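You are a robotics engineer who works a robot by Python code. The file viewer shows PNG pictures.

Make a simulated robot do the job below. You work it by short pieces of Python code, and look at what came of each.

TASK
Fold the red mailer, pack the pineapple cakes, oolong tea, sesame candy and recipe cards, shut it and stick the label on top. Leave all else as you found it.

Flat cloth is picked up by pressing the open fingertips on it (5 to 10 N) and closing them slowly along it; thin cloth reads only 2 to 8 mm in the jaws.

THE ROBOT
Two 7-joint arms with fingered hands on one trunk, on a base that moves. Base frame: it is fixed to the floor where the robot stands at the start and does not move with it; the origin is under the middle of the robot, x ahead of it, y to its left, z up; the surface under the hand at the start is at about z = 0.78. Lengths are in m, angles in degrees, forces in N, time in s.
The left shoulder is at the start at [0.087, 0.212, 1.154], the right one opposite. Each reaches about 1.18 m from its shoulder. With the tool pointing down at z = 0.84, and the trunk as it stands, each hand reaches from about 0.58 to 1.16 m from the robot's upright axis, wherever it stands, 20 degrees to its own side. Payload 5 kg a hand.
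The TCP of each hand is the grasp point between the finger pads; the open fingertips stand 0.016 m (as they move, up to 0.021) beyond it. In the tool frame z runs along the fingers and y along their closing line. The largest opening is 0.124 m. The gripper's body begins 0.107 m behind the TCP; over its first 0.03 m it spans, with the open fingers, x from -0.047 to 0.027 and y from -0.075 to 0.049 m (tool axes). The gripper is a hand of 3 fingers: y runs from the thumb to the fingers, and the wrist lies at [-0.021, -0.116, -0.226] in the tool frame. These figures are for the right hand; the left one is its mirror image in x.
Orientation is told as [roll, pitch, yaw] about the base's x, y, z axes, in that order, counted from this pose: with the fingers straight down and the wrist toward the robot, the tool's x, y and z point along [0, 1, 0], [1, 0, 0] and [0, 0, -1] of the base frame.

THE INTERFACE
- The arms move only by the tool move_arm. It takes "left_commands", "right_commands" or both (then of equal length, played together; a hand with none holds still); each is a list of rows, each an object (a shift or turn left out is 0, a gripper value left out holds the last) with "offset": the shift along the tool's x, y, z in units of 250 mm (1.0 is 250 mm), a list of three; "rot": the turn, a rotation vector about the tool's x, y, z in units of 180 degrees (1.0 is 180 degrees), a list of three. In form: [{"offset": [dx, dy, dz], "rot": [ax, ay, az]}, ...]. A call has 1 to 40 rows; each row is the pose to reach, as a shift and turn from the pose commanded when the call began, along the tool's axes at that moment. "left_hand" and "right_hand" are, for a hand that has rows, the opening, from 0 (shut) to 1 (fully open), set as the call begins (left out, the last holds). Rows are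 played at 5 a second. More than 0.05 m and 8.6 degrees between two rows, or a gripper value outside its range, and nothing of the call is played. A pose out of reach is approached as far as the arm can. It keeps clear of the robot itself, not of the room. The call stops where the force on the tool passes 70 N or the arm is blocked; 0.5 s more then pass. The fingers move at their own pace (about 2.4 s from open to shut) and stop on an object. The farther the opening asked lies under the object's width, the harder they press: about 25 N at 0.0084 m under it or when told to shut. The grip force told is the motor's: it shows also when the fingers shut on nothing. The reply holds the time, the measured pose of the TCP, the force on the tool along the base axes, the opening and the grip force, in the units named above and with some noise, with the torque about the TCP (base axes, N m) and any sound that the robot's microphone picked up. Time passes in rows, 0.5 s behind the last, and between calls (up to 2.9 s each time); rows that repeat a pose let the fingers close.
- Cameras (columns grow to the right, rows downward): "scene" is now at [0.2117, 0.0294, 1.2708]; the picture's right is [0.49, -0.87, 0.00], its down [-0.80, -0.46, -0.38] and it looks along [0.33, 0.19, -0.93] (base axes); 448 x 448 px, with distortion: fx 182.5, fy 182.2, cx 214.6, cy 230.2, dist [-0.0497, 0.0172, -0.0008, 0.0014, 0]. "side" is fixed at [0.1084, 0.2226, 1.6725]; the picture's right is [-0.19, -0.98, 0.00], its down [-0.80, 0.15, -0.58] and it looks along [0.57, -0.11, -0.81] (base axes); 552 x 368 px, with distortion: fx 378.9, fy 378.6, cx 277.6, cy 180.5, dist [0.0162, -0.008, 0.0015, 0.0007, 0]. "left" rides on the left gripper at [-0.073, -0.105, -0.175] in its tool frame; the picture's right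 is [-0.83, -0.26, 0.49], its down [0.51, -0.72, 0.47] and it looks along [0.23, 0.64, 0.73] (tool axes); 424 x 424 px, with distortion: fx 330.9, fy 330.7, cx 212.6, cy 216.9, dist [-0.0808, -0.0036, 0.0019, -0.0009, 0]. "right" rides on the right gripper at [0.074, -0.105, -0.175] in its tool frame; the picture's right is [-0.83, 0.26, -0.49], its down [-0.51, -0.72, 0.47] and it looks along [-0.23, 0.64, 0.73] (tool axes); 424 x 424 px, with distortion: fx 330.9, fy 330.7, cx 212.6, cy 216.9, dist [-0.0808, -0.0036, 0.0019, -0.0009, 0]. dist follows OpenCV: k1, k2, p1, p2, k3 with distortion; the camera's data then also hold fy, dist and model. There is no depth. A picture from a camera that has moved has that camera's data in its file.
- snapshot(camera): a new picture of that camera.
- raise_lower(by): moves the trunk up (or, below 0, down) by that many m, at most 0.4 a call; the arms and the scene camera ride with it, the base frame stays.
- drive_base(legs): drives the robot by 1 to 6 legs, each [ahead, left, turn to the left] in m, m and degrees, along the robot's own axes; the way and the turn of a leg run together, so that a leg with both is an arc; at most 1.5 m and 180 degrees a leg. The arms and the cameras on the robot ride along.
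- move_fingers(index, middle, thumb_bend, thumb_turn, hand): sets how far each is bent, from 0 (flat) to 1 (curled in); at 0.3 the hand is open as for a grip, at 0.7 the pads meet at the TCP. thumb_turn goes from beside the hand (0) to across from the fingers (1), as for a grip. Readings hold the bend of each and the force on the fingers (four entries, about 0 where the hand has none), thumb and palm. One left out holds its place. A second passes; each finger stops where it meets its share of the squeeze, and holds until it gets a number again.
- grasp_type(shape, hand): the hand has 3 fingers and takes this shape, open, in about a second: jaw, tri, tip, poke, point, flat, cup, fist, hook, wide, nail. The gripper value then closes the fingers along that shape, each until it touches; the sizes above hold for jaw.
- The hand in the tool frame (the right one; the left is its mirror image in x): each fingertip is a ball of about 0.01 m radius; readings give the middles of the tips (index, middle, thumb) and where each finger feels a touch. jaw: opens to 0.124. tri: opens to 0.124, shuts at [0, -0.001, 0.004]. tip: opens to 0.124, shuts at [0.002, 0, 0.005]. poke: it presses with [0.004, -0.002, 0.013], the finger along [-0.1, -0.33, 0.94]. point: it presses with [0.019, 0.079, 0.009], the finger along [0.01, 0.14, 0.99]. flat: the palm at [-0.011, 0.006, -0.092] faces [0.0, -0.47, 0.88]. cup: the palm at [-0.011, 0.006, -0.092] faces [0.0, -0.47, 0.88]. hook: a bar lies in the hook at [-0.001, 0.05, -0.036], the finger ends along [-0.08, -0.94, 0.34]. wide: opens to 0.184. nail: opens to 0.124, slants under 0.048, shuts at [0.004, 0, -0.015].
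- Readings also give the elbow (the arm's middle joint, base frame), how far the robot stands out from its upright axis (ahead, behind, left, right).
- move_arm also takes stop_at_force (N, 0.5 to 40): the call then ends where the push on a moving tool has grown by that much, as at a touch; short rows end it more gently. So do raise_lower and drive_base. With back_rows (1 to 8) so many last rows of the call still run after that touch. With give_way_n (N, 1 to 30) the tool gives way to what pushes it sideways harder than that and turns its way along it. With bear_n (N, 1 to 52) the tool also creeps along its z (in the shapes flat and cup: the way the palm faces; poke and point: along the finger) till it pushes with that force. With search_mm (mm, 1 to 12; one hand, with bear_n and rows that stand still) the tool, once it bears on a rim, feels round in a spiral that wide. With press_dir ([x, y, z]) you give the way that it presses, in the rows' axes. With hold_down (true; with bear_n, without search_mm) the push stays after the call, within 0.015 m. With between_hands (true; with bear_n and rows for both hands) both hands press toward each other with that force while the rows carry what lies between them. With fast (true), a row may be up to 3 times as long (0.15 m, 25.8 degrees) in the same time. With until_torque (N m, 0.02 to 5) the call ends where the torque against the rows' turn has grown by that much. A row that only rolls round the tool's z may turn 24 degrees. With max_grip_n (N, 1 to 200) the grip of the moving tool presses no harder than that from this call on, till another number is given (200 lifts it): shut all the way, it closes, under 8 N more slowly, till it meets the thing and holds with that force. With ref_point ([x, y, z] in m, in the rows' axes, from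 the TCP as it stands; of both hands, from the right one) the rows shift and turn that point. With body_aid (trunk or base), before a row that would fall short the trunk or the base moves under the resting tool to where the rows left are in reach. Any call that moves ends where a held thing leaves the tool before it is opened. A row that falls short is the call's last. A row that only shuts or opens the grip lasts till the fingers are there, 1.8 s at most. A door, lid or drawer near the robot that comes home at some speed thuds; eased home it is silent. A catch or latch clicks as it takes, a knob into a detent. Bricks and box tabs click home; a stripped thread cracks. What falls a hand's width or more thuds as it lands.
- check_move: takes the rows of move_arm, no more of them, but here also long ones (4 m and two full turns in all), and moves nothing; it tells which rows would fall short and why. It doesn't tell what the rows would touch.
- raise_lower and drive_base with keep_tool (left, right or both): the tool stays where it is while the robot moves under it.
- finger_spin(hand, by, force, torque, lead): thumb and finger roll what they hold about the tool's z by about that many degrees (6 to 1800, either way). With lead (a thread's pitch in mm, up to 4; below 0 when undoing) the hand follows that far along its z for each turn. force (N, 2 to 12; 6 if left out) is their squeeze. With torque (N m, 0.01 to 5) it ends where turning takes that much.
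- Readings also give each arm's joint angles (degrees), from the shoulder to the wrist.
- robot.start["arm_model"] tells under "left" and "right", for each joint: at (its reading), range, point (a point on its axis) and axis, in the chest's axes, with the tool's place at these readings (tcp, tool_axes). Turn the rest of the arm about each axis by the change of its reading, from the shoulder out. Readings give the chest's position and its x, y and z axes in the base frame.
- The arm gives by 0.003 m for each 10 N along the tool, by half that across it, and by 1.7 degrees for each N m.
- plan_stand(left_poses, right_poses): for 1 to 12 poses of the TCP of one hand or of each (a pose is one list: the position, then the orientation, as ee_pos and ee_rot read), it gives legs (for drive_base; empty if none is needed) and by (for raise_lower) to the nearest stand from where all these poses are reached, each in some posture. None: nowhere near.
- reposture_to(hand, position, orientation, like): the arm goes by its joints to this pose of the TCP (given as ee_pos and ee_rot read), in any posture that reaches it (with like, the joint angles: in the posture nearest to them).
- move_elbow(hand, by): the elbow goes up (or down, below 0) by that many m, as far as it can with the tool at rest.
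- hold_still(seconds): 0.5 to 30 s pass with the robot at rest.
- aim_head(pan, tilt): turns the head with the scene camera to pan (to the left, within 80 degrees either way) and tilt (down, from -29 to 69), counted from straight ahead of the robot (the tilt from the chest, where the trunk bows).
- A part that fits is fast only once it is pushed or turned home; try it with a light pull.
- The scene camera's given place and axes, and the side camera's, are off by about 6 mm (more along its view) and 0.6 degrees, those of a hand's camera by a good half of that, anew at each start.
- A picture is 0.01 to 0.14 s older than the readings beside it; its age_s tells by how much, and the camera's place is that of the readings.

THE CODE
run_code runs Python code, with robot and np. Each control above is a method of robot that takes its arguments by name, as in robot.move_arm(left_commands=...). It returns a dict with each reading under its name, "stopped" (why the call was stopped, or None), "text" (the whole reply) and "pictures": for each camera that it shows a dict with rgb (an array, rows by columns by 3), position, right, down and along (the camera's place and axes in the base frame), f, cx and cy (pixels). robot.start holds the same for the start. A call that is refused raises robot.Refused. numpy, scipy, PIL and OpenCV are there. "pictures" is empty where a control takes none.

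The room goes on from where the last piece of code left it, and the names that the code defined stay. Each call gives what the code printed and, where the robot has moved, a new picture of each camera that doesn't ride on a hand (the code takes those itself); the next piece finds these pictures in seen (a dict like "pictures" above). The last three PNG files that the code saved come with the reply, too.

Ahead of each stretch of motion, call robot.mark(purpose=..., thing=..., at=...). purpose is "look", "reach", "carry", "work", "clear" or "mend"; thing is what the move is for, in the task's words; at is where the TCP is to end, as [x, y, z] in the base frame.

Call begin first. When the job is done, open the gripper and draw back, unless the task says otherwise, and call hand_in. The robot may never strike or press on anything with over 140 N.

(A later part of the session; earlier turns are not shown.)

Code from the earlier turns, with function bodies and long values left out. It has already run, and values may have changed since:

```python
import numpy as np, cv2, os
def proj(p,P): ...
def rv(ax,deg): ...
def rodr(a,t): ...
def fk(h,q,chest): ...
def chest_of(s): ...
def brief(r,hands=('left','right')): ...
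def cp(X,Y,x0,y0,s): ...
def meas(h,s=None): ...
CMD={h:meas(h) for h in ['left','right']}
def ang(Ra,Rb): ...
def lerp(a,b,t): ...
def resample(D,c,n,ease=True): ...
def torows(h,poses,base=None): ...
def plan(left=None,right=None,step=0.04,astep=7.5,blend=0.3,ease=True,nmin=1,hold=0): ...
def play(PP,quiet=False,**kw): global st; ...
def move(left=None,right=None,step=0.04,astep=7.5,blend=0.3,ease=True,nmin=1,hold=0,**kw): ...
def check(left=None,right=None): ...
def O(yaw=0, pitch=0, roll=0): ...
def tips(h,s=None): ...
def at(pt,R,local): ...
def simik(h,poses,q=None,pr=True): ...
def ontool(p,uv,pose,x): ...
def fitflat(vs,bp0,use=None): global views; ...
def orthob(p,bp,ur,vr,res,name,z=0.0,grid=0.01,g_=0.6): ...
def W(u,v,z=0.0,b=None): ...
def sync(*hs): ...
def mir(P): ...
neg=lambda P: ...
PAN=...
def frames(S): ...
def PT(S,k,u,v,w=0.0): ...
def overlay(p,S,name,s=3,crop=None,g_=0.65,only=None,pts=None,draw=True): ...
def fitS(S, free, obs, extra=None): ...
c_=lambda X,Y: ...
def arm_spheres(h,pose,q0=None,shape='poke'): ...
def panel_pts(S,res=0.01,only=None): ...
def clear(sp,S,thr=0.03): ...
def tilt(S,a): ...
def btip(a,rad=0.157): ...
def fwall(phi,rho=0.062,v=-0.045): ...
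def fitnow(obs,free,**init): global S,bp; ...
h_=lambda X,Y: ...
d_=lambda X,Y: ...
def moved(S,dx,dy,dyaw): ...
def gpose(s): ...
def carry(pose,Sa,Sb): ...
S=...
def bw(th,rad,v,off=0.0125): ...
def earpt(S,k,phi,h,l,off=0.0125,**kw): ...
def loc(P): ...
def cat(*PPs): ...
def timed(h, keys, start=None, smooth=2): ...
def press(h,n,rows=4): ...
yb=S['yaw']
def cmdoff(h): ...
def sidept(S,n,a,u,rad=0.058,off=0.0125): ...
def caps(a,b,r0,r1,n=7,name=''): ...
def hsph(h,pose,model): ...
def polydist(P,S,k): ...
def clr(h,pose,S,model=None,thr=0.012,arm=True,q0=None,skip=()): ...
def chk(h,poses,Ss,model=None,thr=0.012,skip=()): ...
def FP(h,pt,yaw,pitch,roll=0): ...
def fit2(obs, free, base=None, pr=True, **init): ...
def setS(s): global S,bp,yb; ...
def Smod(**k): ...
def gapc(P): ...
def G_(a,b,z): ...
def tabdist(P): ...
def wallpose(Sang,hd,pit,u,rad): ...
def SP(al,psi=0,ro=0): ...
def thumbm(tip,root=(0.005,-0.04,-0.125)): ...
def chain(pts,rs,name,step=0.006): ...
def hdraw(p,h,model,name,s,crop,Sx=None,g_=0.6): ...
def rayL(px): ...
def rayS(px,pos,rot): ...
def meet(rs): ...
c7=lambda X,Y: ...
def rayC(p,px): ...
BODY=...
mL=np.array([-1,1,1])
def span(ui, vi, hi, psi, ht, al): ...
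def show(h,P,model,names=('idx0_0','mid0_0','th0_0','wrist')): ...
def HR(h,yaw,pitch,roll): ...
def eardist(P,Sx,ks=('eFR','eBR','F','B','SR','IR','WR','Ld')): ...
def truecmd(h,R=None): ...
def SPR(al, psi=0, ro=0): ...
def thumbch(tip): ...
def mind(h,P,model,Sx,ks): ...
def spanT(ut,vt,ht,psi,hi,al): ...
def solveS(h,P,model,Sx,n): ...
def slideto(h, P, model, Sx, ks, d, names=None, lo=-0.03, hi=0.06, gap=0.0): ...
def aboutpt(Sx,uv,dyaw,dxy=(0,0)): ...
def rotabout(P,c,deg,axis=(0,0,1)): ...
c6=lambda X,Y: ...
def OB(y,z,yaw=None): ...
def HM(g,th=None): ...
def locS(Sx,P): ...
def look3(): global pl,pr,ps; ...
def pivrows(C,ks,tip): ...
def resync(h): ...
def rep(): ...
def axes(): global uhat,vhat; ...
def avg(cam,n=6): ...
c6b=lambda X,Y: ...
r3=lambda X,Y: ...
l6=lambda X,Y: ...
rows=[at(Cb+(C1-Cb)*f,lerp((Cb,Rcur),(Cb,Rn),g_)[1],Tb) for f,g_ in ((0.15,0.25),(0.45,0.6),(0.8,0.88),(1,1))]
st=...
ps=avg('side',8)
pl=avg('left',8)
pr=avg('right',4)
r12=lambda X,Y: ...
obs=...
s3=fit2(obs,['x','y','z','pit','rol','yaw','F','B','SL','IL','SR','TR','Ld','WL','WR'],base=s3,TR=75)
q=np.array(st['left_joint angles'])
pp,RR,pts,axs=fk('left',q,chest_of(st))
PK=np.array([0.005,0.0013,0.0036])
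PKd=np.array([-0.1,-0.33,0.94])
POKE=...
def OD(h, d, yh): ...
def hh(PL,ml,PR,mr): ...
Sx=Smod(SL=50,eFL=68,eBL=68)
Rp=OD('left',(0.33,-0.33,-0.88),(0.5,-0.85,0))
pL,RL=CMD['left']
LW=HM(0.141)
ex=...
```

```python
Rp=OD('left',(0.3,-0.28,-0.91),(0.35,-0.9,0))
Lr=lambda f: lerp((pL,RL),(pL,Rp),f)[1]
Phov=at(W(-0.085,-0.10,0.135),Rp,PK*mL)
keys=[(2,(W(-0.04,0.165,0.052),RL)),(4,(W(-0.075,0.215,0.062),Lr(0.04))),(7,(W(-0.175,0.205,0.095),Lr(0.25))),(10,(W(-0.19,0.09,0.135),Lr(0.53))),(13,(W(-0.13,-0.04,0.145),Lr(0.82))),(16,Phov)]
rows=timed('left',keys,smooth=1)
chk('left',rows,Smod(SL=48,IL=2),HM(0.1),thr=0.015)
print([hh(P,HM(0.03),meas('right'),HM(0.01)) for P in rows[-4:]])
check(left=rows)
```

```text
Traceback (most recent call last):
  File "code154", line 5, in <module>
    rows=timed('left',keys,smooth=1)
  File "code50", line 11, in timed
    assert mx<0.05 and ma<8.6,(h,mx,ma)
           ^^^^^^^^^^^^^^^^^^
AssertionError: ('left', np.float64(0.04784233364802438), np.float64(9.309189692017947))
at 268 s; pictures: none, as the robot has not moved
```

```python
keys=[(2,(W(-0.04,0.165,0.052),RL)),(4,(W(-0.075,0.215,0.062),Lr(0.08))),(7,(W(-0.175,0.205,0.095),Lr(0.3))),(10,(W(-0.19,0.09,0.135),Lr(0.53))),(14,(W(-0.13,-0.04,0.145),Lr(0.84))),(17,Phov)]
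rows=timed('left',keys,smooth=1)
chk('left',rows,Smod(SL=48,IL=2),HM(0.1),thr=0.015)
print([hh(P,HM(0.03),meas('right'),HM(0.01)) for P in rows[-4:]])
check(left=rows)
```

```text
0 [0.501 0.189 0.834] [ 50  42 -59  92  83 -25  31]  {'eBL': ('idx0_0', 0.0095), 'SL': ('mid0_0', -0.0086), 'TL': ('mid1_3', -0.0012), 'IL': ('palm', -0.0151), 'F': ('th0_1', -0.0068), 'eFL': ('th0_1', -0.0068)}
1 [0.507 0.212 0.836] [ 50  43 -58  91  89 -26  24]  {'SL': ('idx0_2', -0.009), 'TL': ('idx0_3', -0.011), 'IL': ('palm', -0.015), 'F': ('th0_0', 0.0112), 'eFL': ('th0_0', 0.0112)}
2 [0.505 0.24  0.84 ] [ 48  45 -55  90  97 -27  13]  {'SL': ('idx0_0', -0.003), 'TL': ('idx0_0', -0.0046), 'IL': ('idx0_0', -0.0039)}
3 [0.493 0.265 0.846] [ 45  47 -51  91 104 -29   2]  {'SL': ('idx0_0', 0.0134), 'TL': ('idx0_0', 0.0067), 'IL': ('idx0_0', 0.0004)}
4 [0.468 0.281 0.855] [ 41  49 -47  93 109 -31  -9]  {'TL': ('idx0_0', 0.0128), 'IL': ('idx0_0', -0.009)}
5 [0.436 0.292 0.866] [ 37  51 -43  97 114 -33 -19]  {'IL': ('idx2_0', -0.002)}
6 [0.407 0.292 0.878] [ 33  52 -39 100 117 -35 -28]  {'IL': ('mid0_3', 0.0088)}
7 [0.384 0.27  0.891] [ 31  51 -38 104 117 -36 -34]  {}
8 [0.363 0.237 0.904] [ 31  50 -38 107 115 -37 -38]  {}
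9 [0.348 0.204 0.915] [ 31  48 -39 109 113 -37 -42]  {}
10 [0.343 0.169 0.92 ] [ 33  45 -41 109 111 -39 -46]  {}
11 [0.343 0.133 0.922] [ 35  41 -42 108 109 -42 -51]  {}
12 [0.343 0.097 0.925] [ 38  37 -44 107 108 -44 -56]  {}
13 [0.345 0.064 0.926] [ 40  34 -46 105 106 -46 -60]  {}
14 [0.35  0.038 0.925] [ 42  30 -47 103 106 -48 -65]  {}
15 [0.357 0.014 0.922] [ 44  27 -48 100 105 -50 -69]  {'F': ('th0_0', 0.0123)}
16 [ 0.364 -0.009  0.92 ] [ 46  24 -49  98 105 -52 -74]  {'F': ('th0_0', 0.0027)}
[(0.087, 'mid0_0', 'idx2_8'), (0.068, 'mid0_0', 'idx2_8'), (0.051, 'mid0_0', 'palm'), (0.033, 'mid0_0', 'palm')]
left : every row is in reach
left fingertips at the last pose, as now bent (base frame): [[0.34, -0.064, 0.971], [0.363, -0.07, 0.974], [0.376, 0.055, 0.871]]
at 268 s; pictures: scene, side
```

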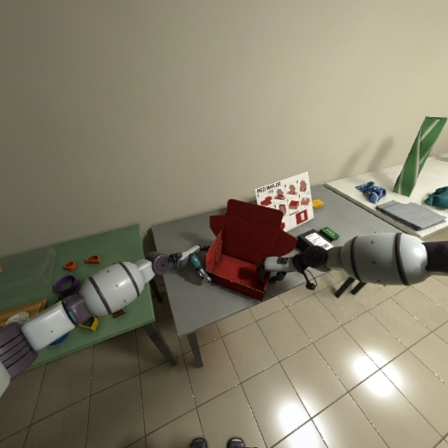

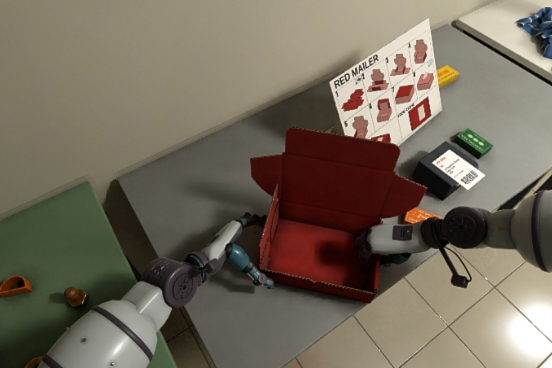

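```python
keys=[(2,(W(-0.045,0.17,0.05),RL)),(4,(W(-0.085,0.225,0.053),Lr(0.04))),(7,(W(-0.19,0.21,0.08),Lr(0.24))),(11,(W(-0.19,0.08,0.135),Lr(0.55))),(14,(W(-0.135,-0.03,0.148),Lr(0.8))),(17,Phov)]
rows=timed('left',keys,smooth=1)
robot.mark(purpose='reach',thing='red mailer: top of the right double wall',at=Phov[0].tolist())
r=play({'left':rows},left_hand=0.15); brief(r,['right'])
st=robot.grasp_type(shape='poke',hand='left'); brief(st)
rep(); look3()
```

```text
t 272.0 stopped: None
left pos [0.3624, -0.0095, 0.9194] rot [8.1, -40.3, -103.4] F [0.2, -0.4, -0.6] T [0.05, -0.01, 0.03] gap 0.0258 gf 0.1 ff [0.0, 0.0, 0.0, 0.0, 0.1, 0.1] 
   q [45.2, 23.5, -48.3, 97.1, 104.5, -54.0, -74.0] elbow [0.0935, 0.5307, 0.9668]
  >> left joints allow a turn about the tool's z of: [140.0, -170.0]
t 272.0 stopped: None
right pos [0.4378, -0.0726, 0.8092] rot [-2.7, -8.6, 64.0] F [0.4, 0.1, 0.4] T [-0.1, 0.12, -0.03] gap 0.0109 gf 19.7 ff [9.6, 10.3, 0.1, 0.0, 20.0, 0.0] 
   q [99.3, 57.2, -125.2, 100.8, -51.8, 10.6, 117.8] elbow [0.1308, -0.4473, 1.2943]
  >> left joints allow a turn about the tool's z of: [140.0, -170.0]
t 273.6 stopped: None
left pos [0.3641, -0.009, 0.9197] rot [8.1, -40.3, -103.5] F [0.6, 0.2, -0.3] T [0.0, -0.02, -0.04] gap 0.0 gf 0.1 ff [0.1, 0.1, 0.0, 0.0, 0.0, 0.0] 
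   q [45.2, 23.5, -48.3, 97.1, 104.5, -54.1, -74.0] elbow [0.0935, 0.5307, 0.9668]
right pos [0.4385, -0.0701, 0.81] rot [-2.7, -8.5, 64.0] F [-0.3, -0.6, 0.0] T [-0.12, 0.11, -0.01] gap 0.0109 gf 20.3 ff [9.6, 10.2, 0.1, 0.0, 19.9, 0.0] 
   q [99.3, 57.2, -125.2, 100.8, -51.8, 10.6, 117.8] elbow [0.1308, -0.4473, 1.2943]
L [[-0.082, -0.105, 0.137], [-0.083, -0.058, 0.174], [-0.108, -0.072, 0.171]] R [[0.003, -0.108, 0.024], [0.024, -0.114, 0.032], [0.008, -0.135, 0.022]]
Traceback (most recent call last):
  File "code156", line 6, in <module>
    rep(); look3()
    ~~~^^
  File "code125", line 25, in rep
    print('L',loc(tips('left')).tolist(),'R',loc(tips('right')).tolist()); print(st['right_fingertips'],st['right_bend'],st['right_touch'],st['left_fingertips'],st['left_touch'])
                                                                                                                                                                 ~~^^^^^^^^^^^^^^
KeyError: 'left_touch'
at 274 s; pictures: scene, side
```

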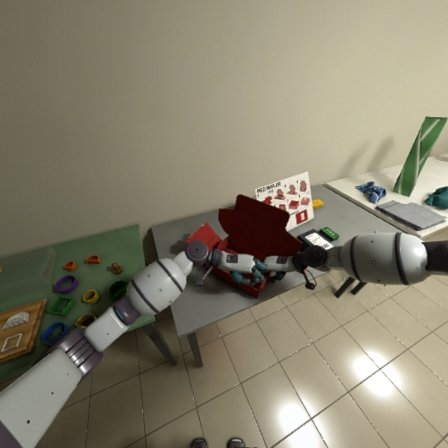

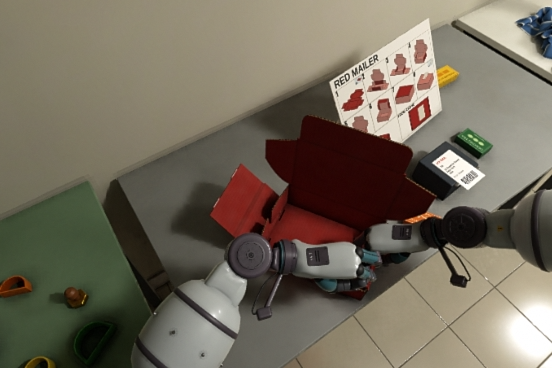

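```python
def rep():
    print('L',loc(tips('left')).tolist(),'R',loc(tips('right')).tolist())
    for h in ('left','right'): print(h,st[h+'_fingertips'],st[h+'_bend'],st.get(h+'_touch'))
rep()
ps=avg('side',4); pl=avg('left',4); pr=avg('right',4); pc=avg('scene',4)
overlay(ps,S,'a.png',5,(195,100,450,320),g_=0.55,draw=False)
overlay(pl,S,'b.png',3,None,g_=0.6,draw=False)
overlay(pr,S,'c.png',3,None,g_=0.7,draw=False)
```

```text
L [[-0.082, -0.105, 0.137], [-0.083, -0.058, 0.174], [-0.108, -0.072, 0.171]] R [[0.003, -0.108, 0.024], [0.024, -0.114, 0.032], [0.008, -0.135, 0.022]]
left [[-0.0034, 0.0075, 0.006], [0.0128, -0.0039, -0.0502], [-0.0151, 0.0006, -0.0467]] [0.67, 0.9, 1.0, 0.93] None
right [[0.0086, 0.0104, 0.0043], [-0.0129, 0.0063, -0.0027], [0.003, -0.0159, 0.0033]] [0.7, 0.72, 0.68, 1.0] [[0.0105, 0.0029, 0.0023], [-0.012, 0.0, -0.0024], [0.0022, -0.0079, 0.0053]]
at 274 s; pictures: a.png, b.png, c.png
```

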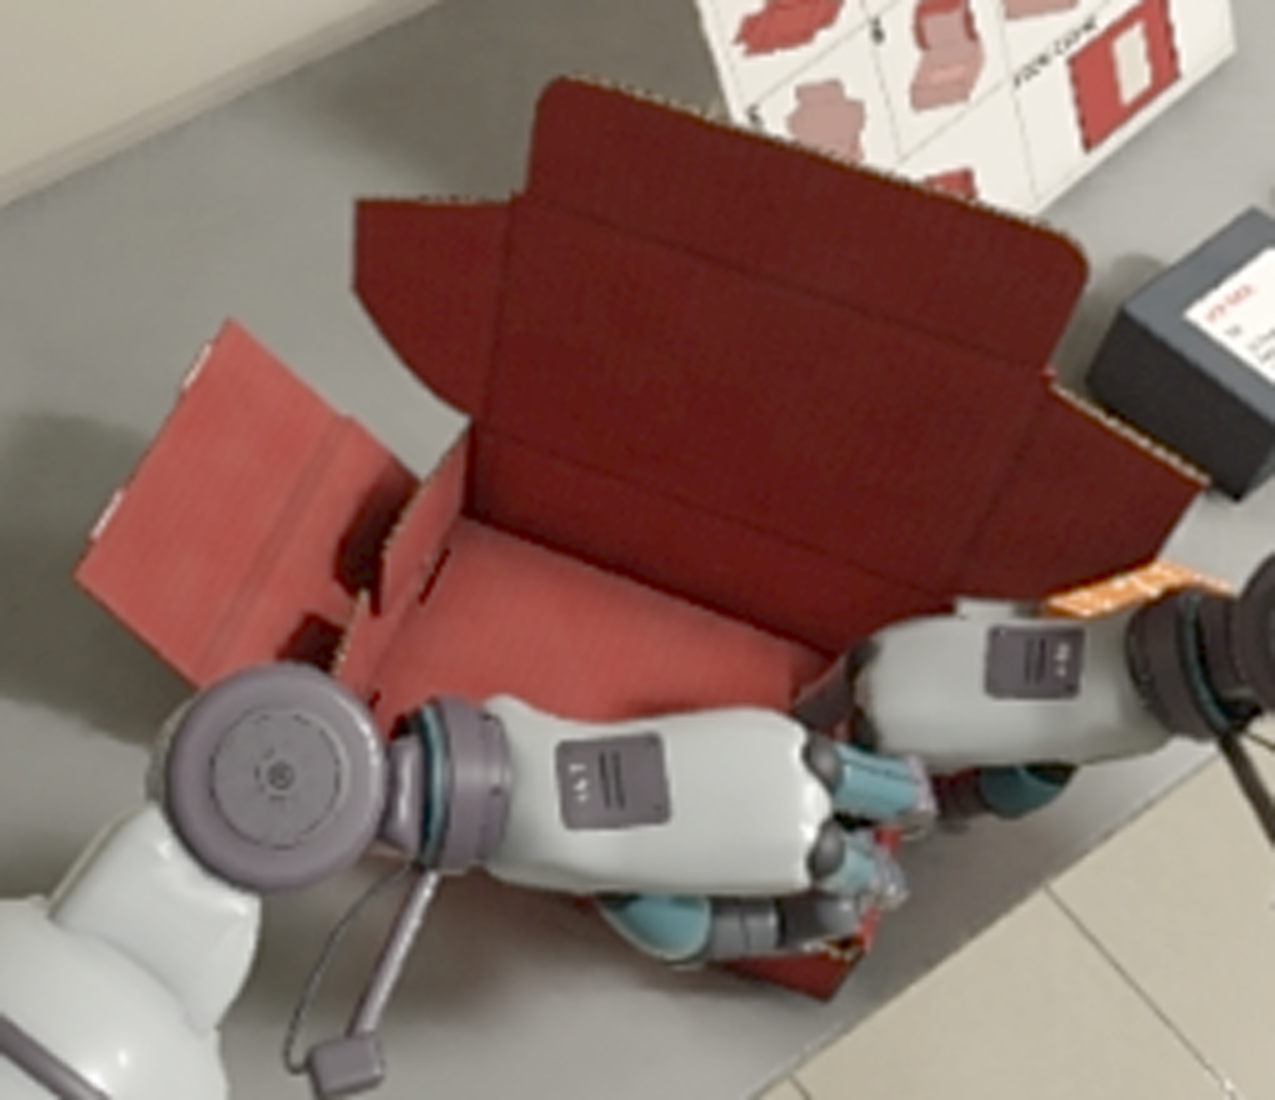

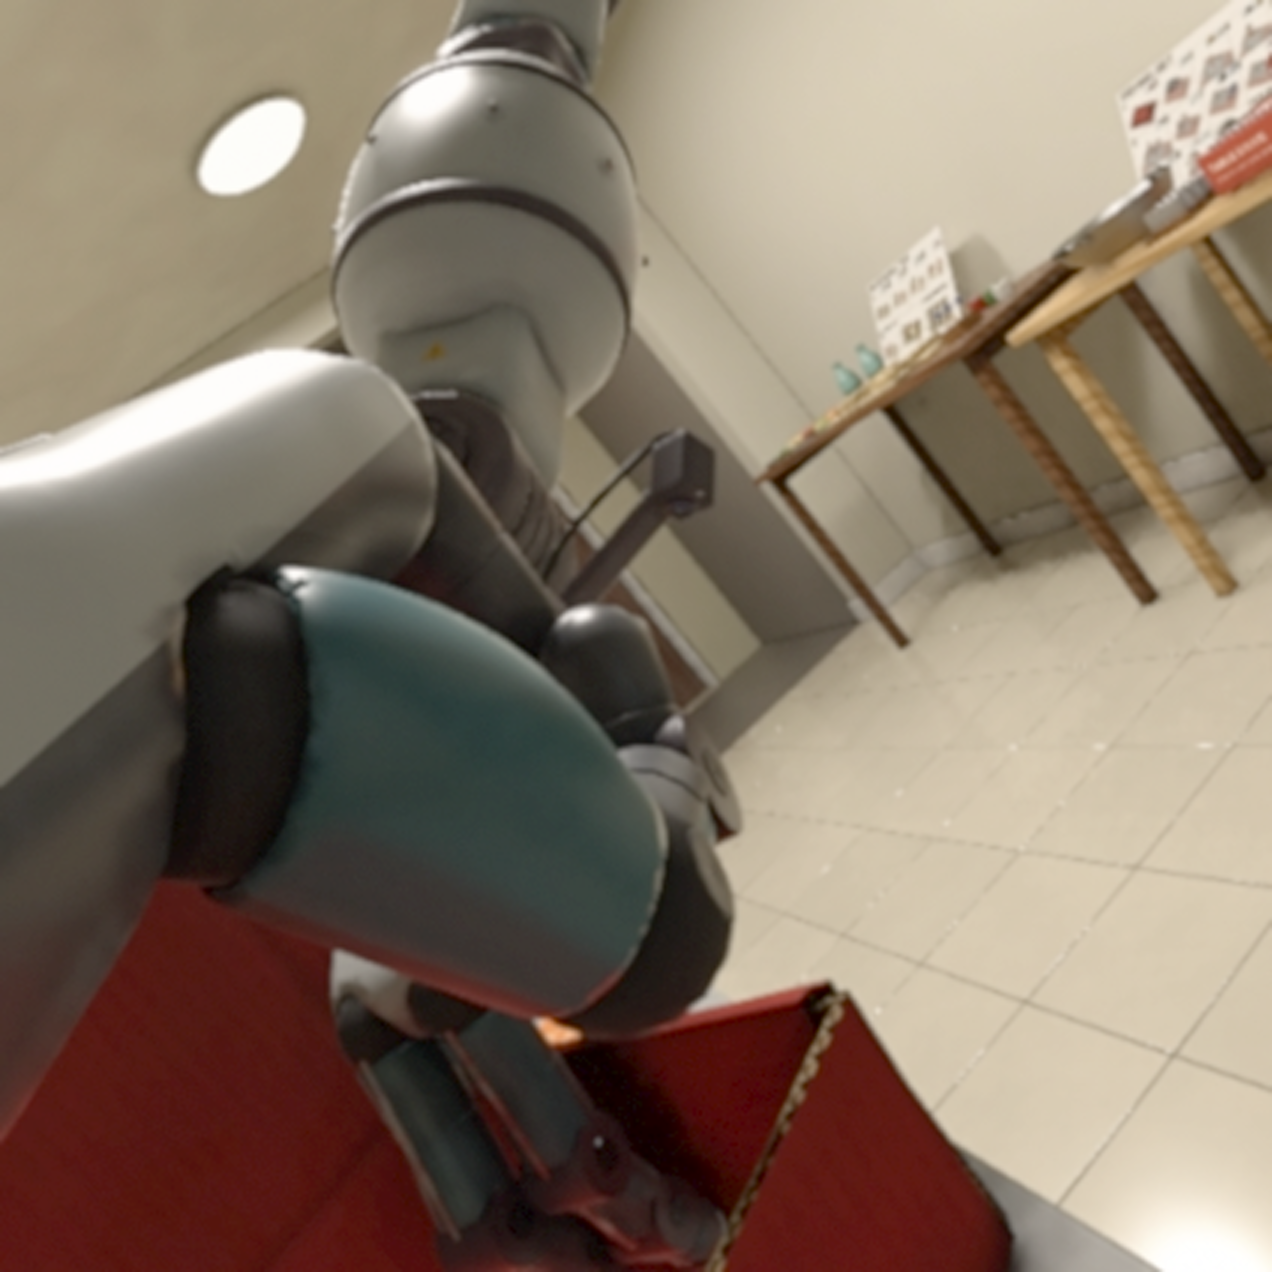

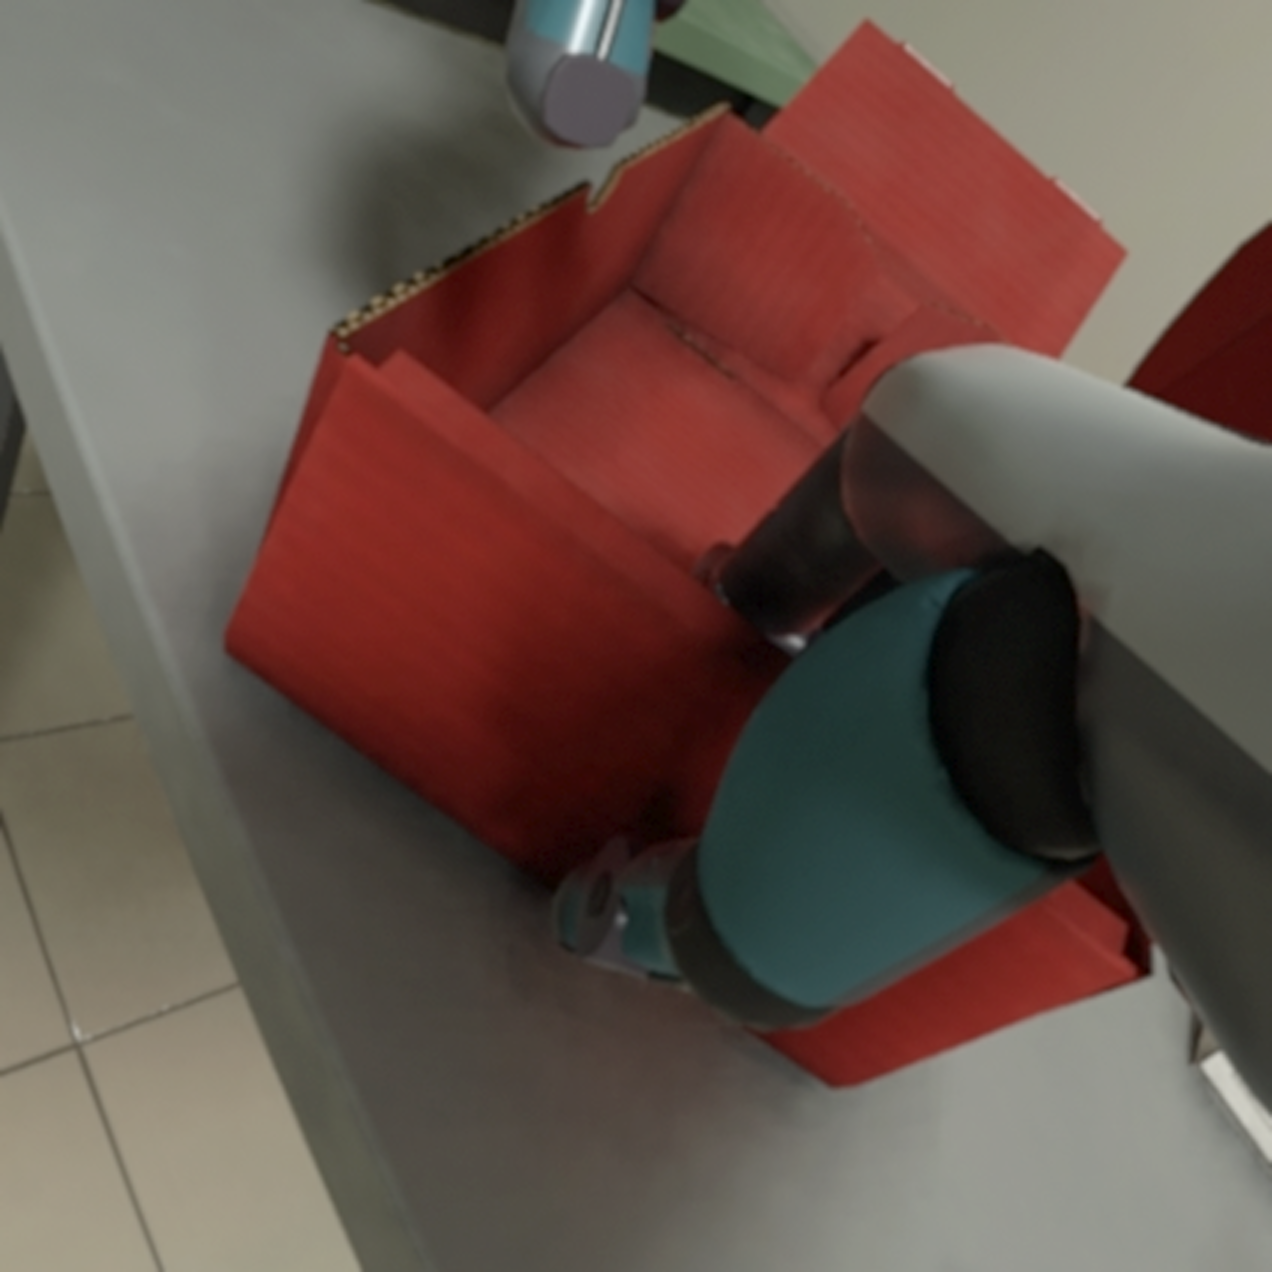

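```python
c5=lambda X,Y: cp(X,Y,195,100,5)
obs=[(ps,c5(357,200),'WL',0.305,0.1935),(ps,c5(517,190),'Ld',0.339,0.1195),(ps,c5(1052,372),'Ld',0.339,-0.1195),(ps,c5(1207,485),'WR',0.305,-0.1935),(ps,c5(232,318),'IL',0.081,0.3015),(ps,c5(75,577),'IL',-0.081,0.3015),(ps,c5(352,415),'SL',0.0875,0.2145),
(ps,c5(472,420),'B',0.1696,0.1273),(ps,c5(468,515),'base',0.0866,0.127),(ps,c5(828,1000),'base',-0.0866,-0.1302),
(pr,r3(226,650),'SR',-0.0875,-0.1302),(pr,r3(836,1088),'SR',0.0875,-0.1302),(pr,r3(352,353),'SR',-0.0875,-0.2145),(pr,r3(1148,972),'SR',0.0875,-0.2145),(pr,r3(338,330),'F',-0.1696,-0.1273),(pr,r3(727,105),'F',-0.1696,0.1273),(pr,r3(633,287),'base',-0.0866,0.127),(pr,r3(868,18),'IL',-0.081,0.3015),(pr,r3(1128,253),'IL',0.081,0.3015),(pr,r3(402,350),'TR',-0.084,-0.2225),
(pl,r3(843,995),'F',-0.1696,-0.1273),(pl,r3(1012,1240),'base',-0.0866,-0.1302),(pl,r3(830,985),'SR',-0.0875,-0.2145)]
s3=fit2(obs,['x','y','z','pit','rol','yaw','F','B','SL','IL','SR','TR','Ld','WL','WR'],base=s3,yaw=-32,SL=45,rol=5)
s3['IR']=182-s3['TR']
print(locS(s3,tips('left')),locS(s3,tips('right')))
print([np.round(PT(s3,'base',u,v),4).tolist() for u,v in PAN['base'][3]])
overlay(ps,s3,'a.png',5,(195,100,450,320),g_=0.55)
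overlay(pr,s3,'c.png',3,None,g_=0.7,pts=tips('left')[:1])
```

```text
{'x': 0.5007, 'y': 0.0397, 'z': 0.7897, 'pit': -2.1441, 'rol': 2.0252, 'yaw': -34.9207, 'F': 85.0681, 'B': 83.8723, 'SL': 44.177, 'IL': -1.2772, 'SR': 88.668, 'TR': 80.1873, 'Ld': 0.3835, 'WL': 5.4217, 'WR': -0.8918} res [-0.2, -0.1, 0.2, -0.3, 1.1, 0.6, 0.2, 0.0, -0.1, -0.5, -0.5, -0.0, -0.1, -0.3, -0.2, -0.1, -1.8, -0.2, -1.2, 1.0, 0.7, -2.3, 0.3, -1.8, 0.5, 2.2, -5.9, -1.2, -0.7, 1.0, 0.3, 0.9, -2.4, 1.7, -0.1, 0.3, 1.2, 0.4, -0.9, -0.3, 0.3, -0.5, -1.2, -1.0, -1.5, -2.4]
[[-0.0779 -0.1235  0.1374]
 [-0.0858 -0.0763  0.1728]
 [-0.1082 -0.0939  0.1716]] [[ 0.0025 -0.1154  0.0211]
 [ 0.0245 -0.1171  0.0277]
 [ 0.012  -0.1405  0.019 ]]
[[0.3554, -0.0175, 0.7819], [0.4973, -0.1166, 0.7884], [0.646, 0.097, 0.7976], [0.5041, 0.1961, 0.7911]]
at 274 s; pictures: a.png, c.png
```

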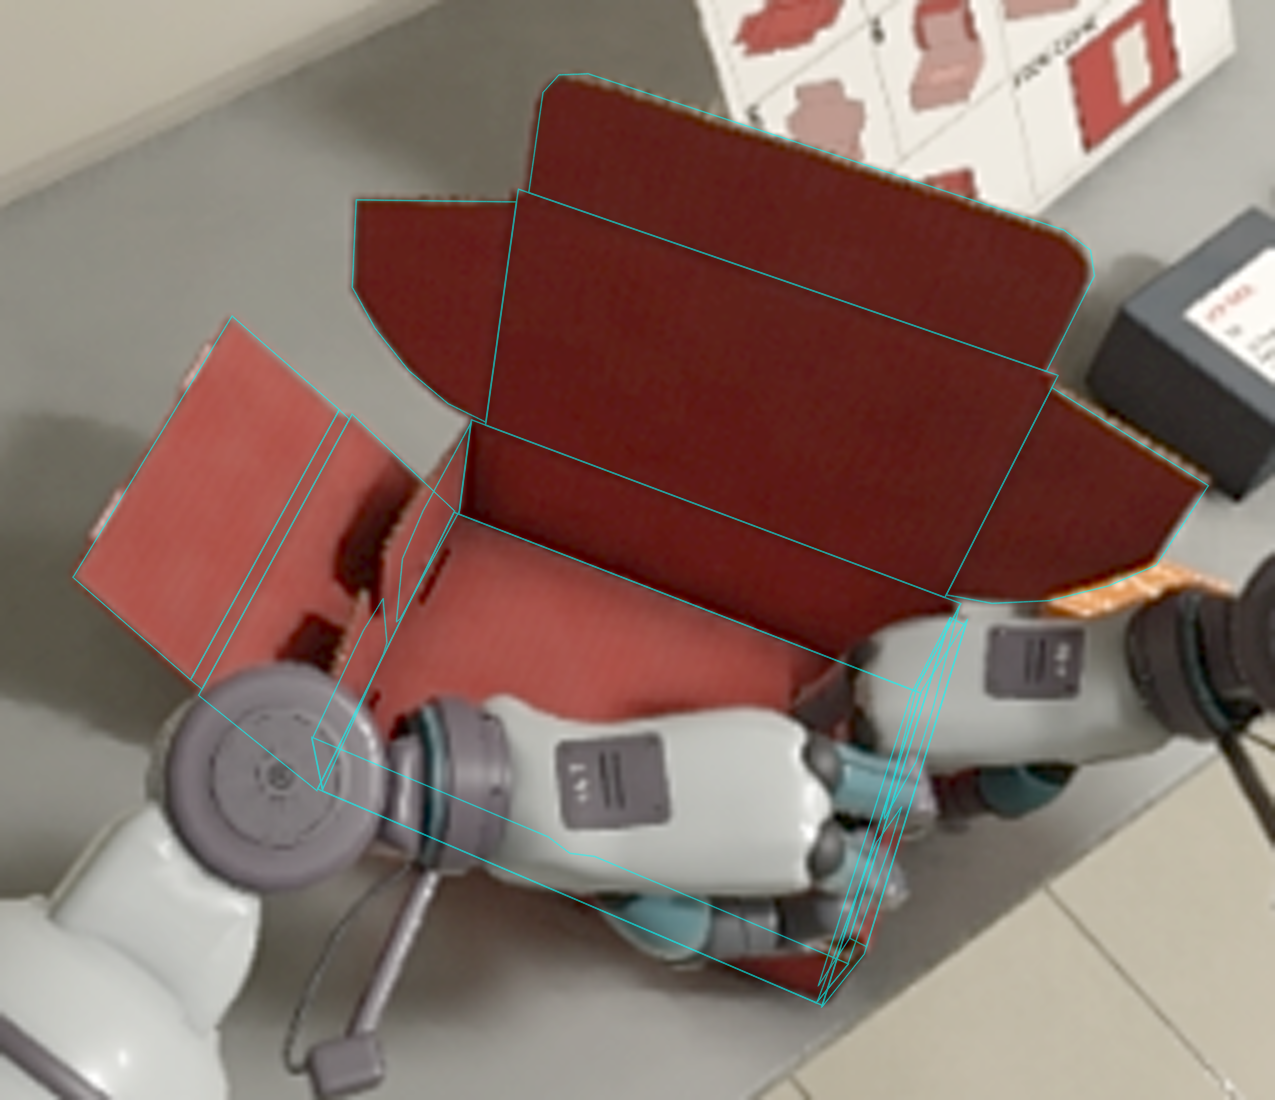

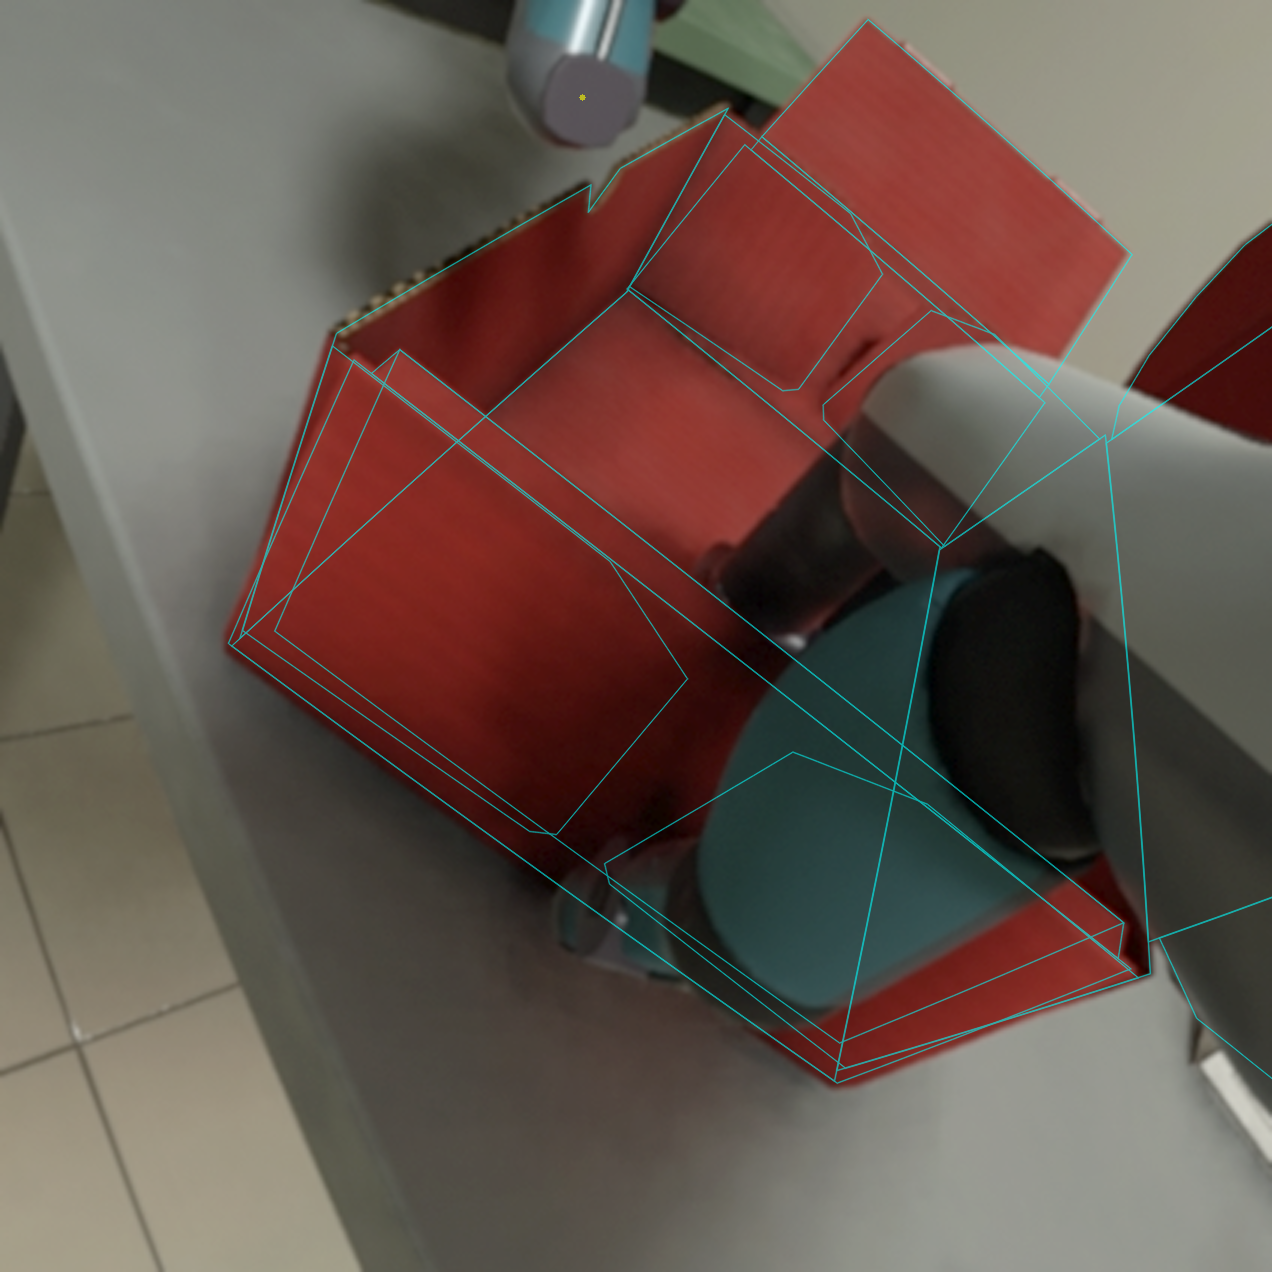

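```python
Rb3,tb3=frames(s3)['base']
Ih=PT(s3,'TR',-0.064,-0.2225); print(locS(s3,[Ih]))
PKl=np.array(st['left_fingertips'][0])
tgt=Ih+Rb3@np.array([0,0.003,0.0115])
Pab=at(tgt+Rb3@np.array([0,0,0.008]),Rp,PKl)
print(hh(at(tgt,Rp,PKl),POKE,meas('right'),HM(0.01)))
rows=timed('left',[(3,Pab)],smooth=0)
robot.mark(purpose='reach',thing='red mailer: top of the right double wall',at=Pab[0].tolist())
r=play({'left':rows}); brief(r,['right'])
print(locS(s3,tips('left')))
pr=avg('right',3); overlay(pr,s3,'c.png',5,(60,30,260,230),g_=0.7,pts=np.array([tips('left')[0],tgt]),only=('TR',))
```

```text
[[-0.064  -0.1243  0.0858]]
(0.026, 'mid0_8', 'palm')
t 274.7 stopped: None
left pos [0.377, -0.0128, 0.8894] rot [8.0, -40.4, -103.4] F [-0.5, -0.2, -0.8] T [0.01, 0.0, 0.01] gap 0.0 gf 0.0 ff [0.0, 0.0, 0.0, 0.0, 0.0, 0.1] 
   q [44.6, 21.4, -48.0, 92.1, 105.3, -55.2, -78.4] elbow [0.0921, 0.5123, 0.9575]
  >> left joints allow a turn about the tool's z of: [140.0, -170.0]
t 274.7 stopped: None
right pos [0.4387, -0.0701, 0.8103] rot [-2.7, -8.5, 64.0] F [0.2, 0.8, -0.4] T [-0.13, 0.12, -0.04] gap 0.0109 gf 19.9 ff [9.6, 10.2, 0.0, 0.0, 19.9, 0.1] 
   q [99.4, 57.2, -125.2, 100.8, -51.9, 10.6, 117.8] elbow [0.1318, -0.4469, 1.2955]
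  >> left joints allow a turn about the tool's z of: [140.0, -170.0]
[[-0.0703 -0.1151  0.1036]
 [-0.0762 -0.0682  0.1468]
 [-0.0924 -0.0825  0.1401]]
at 275 s; pictures: scene, side, c.png
```

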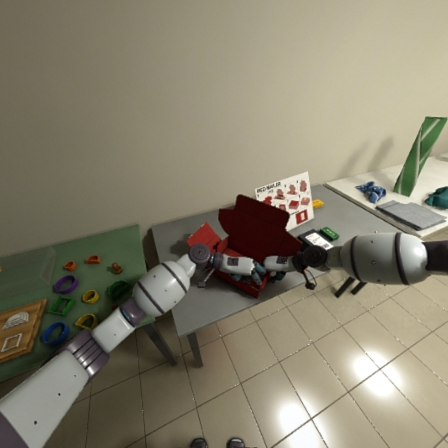

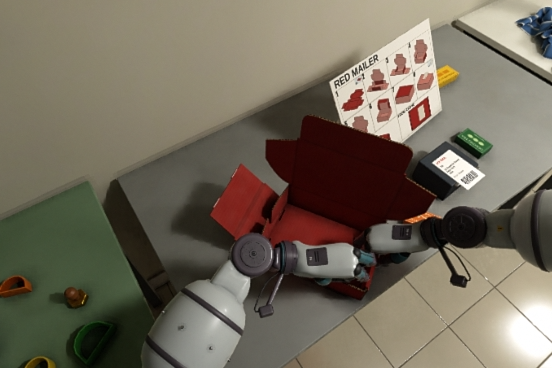

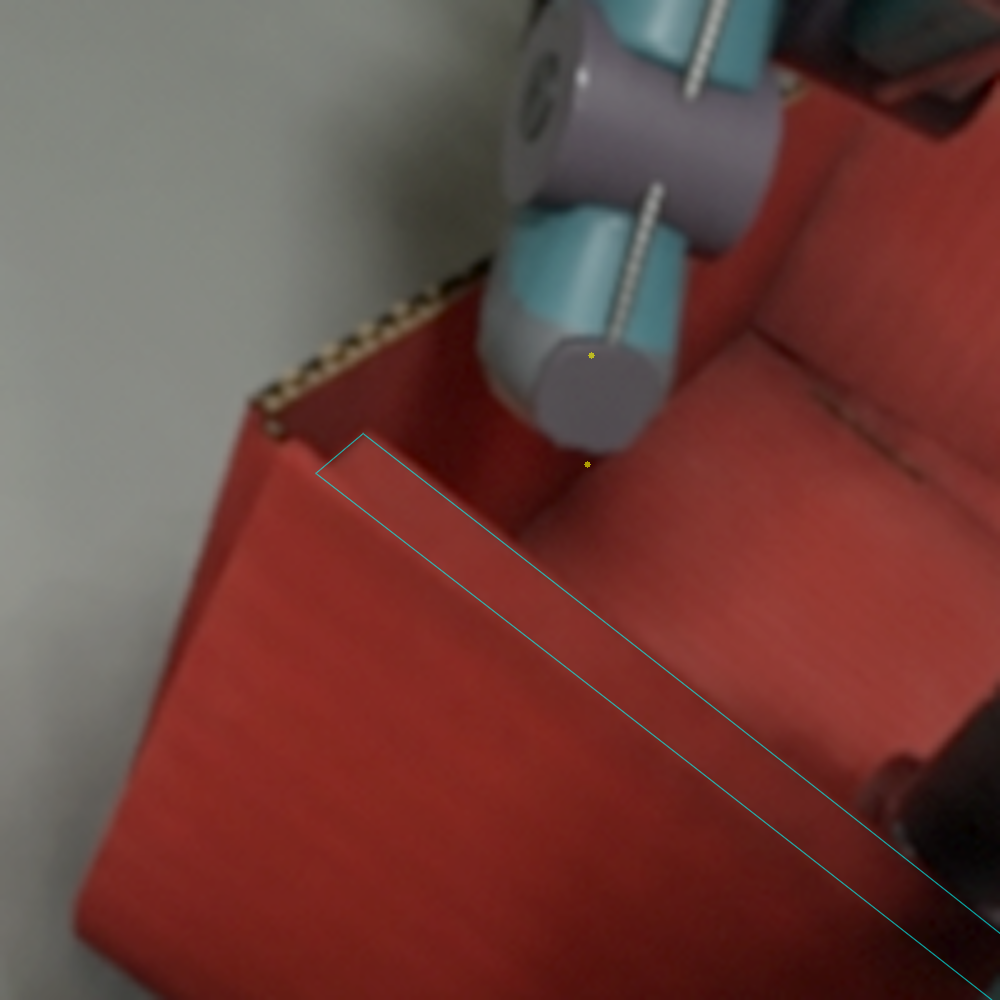

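```python
print(st['left_fingertips'][0])
cur=tips('left')[0]; p_,R_=CMD['left']
t1=Ih+Rb3@np.array([-0.002,0.002,0.016]); d1=t1-cur; dn=-Rb3[:,2]
rows=[(p_+d1,R_)]+[(p_+d1+dn*0.005*(i+1),R_) for i in range(5)]
robot.mark(purpose='work',thing='red mailer: press the right wall top down so its tabs click',at=rows[-2][0].tolist())
r=play({'left':rows},stop_at_force=18); brief(r,['right'])
print(locS(s3,tips('left')),st.get('left_touch'))
pr=avg('right',3); overlay(pr,s3,'c.png',5,(60,30,260,230),g_=0.7,pts=np.array([tips('left')[0]]),only=('TR',))
```

```text
[-0.0048, 0.0008, 0.0039]
t 276.8 stopped: stopped in row 6 (left hand): the force on the tool changed by as much as was asked; the commanded pose now lies on the row's line, as far along as the tool got
left pos [0.3782, -0.0219, 0.8746] rot [8.1, -40.5, -103.5] F [-0.3, -0.2, 6.5] T [-0.06, 0.07, 0.01] gap 0.0 gf 0.1 ff [7.4, 0.1, 0.0, 0.1, 0.0, 0.1] 
   q [44.4, 20.4, -48.7, 90.0, 106.0, -54.9, -80.5] elbow [0.093, 0.5042, 0.956]
  >> left joints allow a turn about the tool's z of: [140.0, -180.0]
  >> heard: click, click
  >> stopped in row 6 (left hand): the force on the tool changed by as much as was asked; the commanded pose now lies on the row's line, as far along as the tool got
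t 276.8 stopped: stopped in row 6 (left hand): the force on the tool changed by as much as was asked; the commanded pose now lies on the row's line, as far along as the tool got
right pos [0.4369, -0.0698, 0.8073] rot [-2.6, -8.4, 64.0] F [-0.2, 0.3, 0.8] T [-0.08, 0.14, 0.02] gap 0.0108 gf 19.2 ff [9.1, 9.9, 0.1, 0.0, 19.3, 0.0] 
   q [98.9, 57.1, -124.9, 100.6, -51.7, 10.8, 117.5] elbow [0.1308, -0.4466, 1.2924]
  >> left joints allow a turn about the tool's z of: [140.0, -180.0]
  >> heard: click, click
  >> stopped in row 6 (left hand): the force on the tool changed by as much as was asked; the commanded pose now lies on the row's line, as far along as the tool got
[[-0.0633 -0.1228  0.0901]
 [-0.0706 -0.0754  0.1319]
 [-0.0868 -0.0898  0.1252]] [[-0.0026, 0.0052, 0.0137], None, None]
at 277 s; pictures: scene, side, c.png
```

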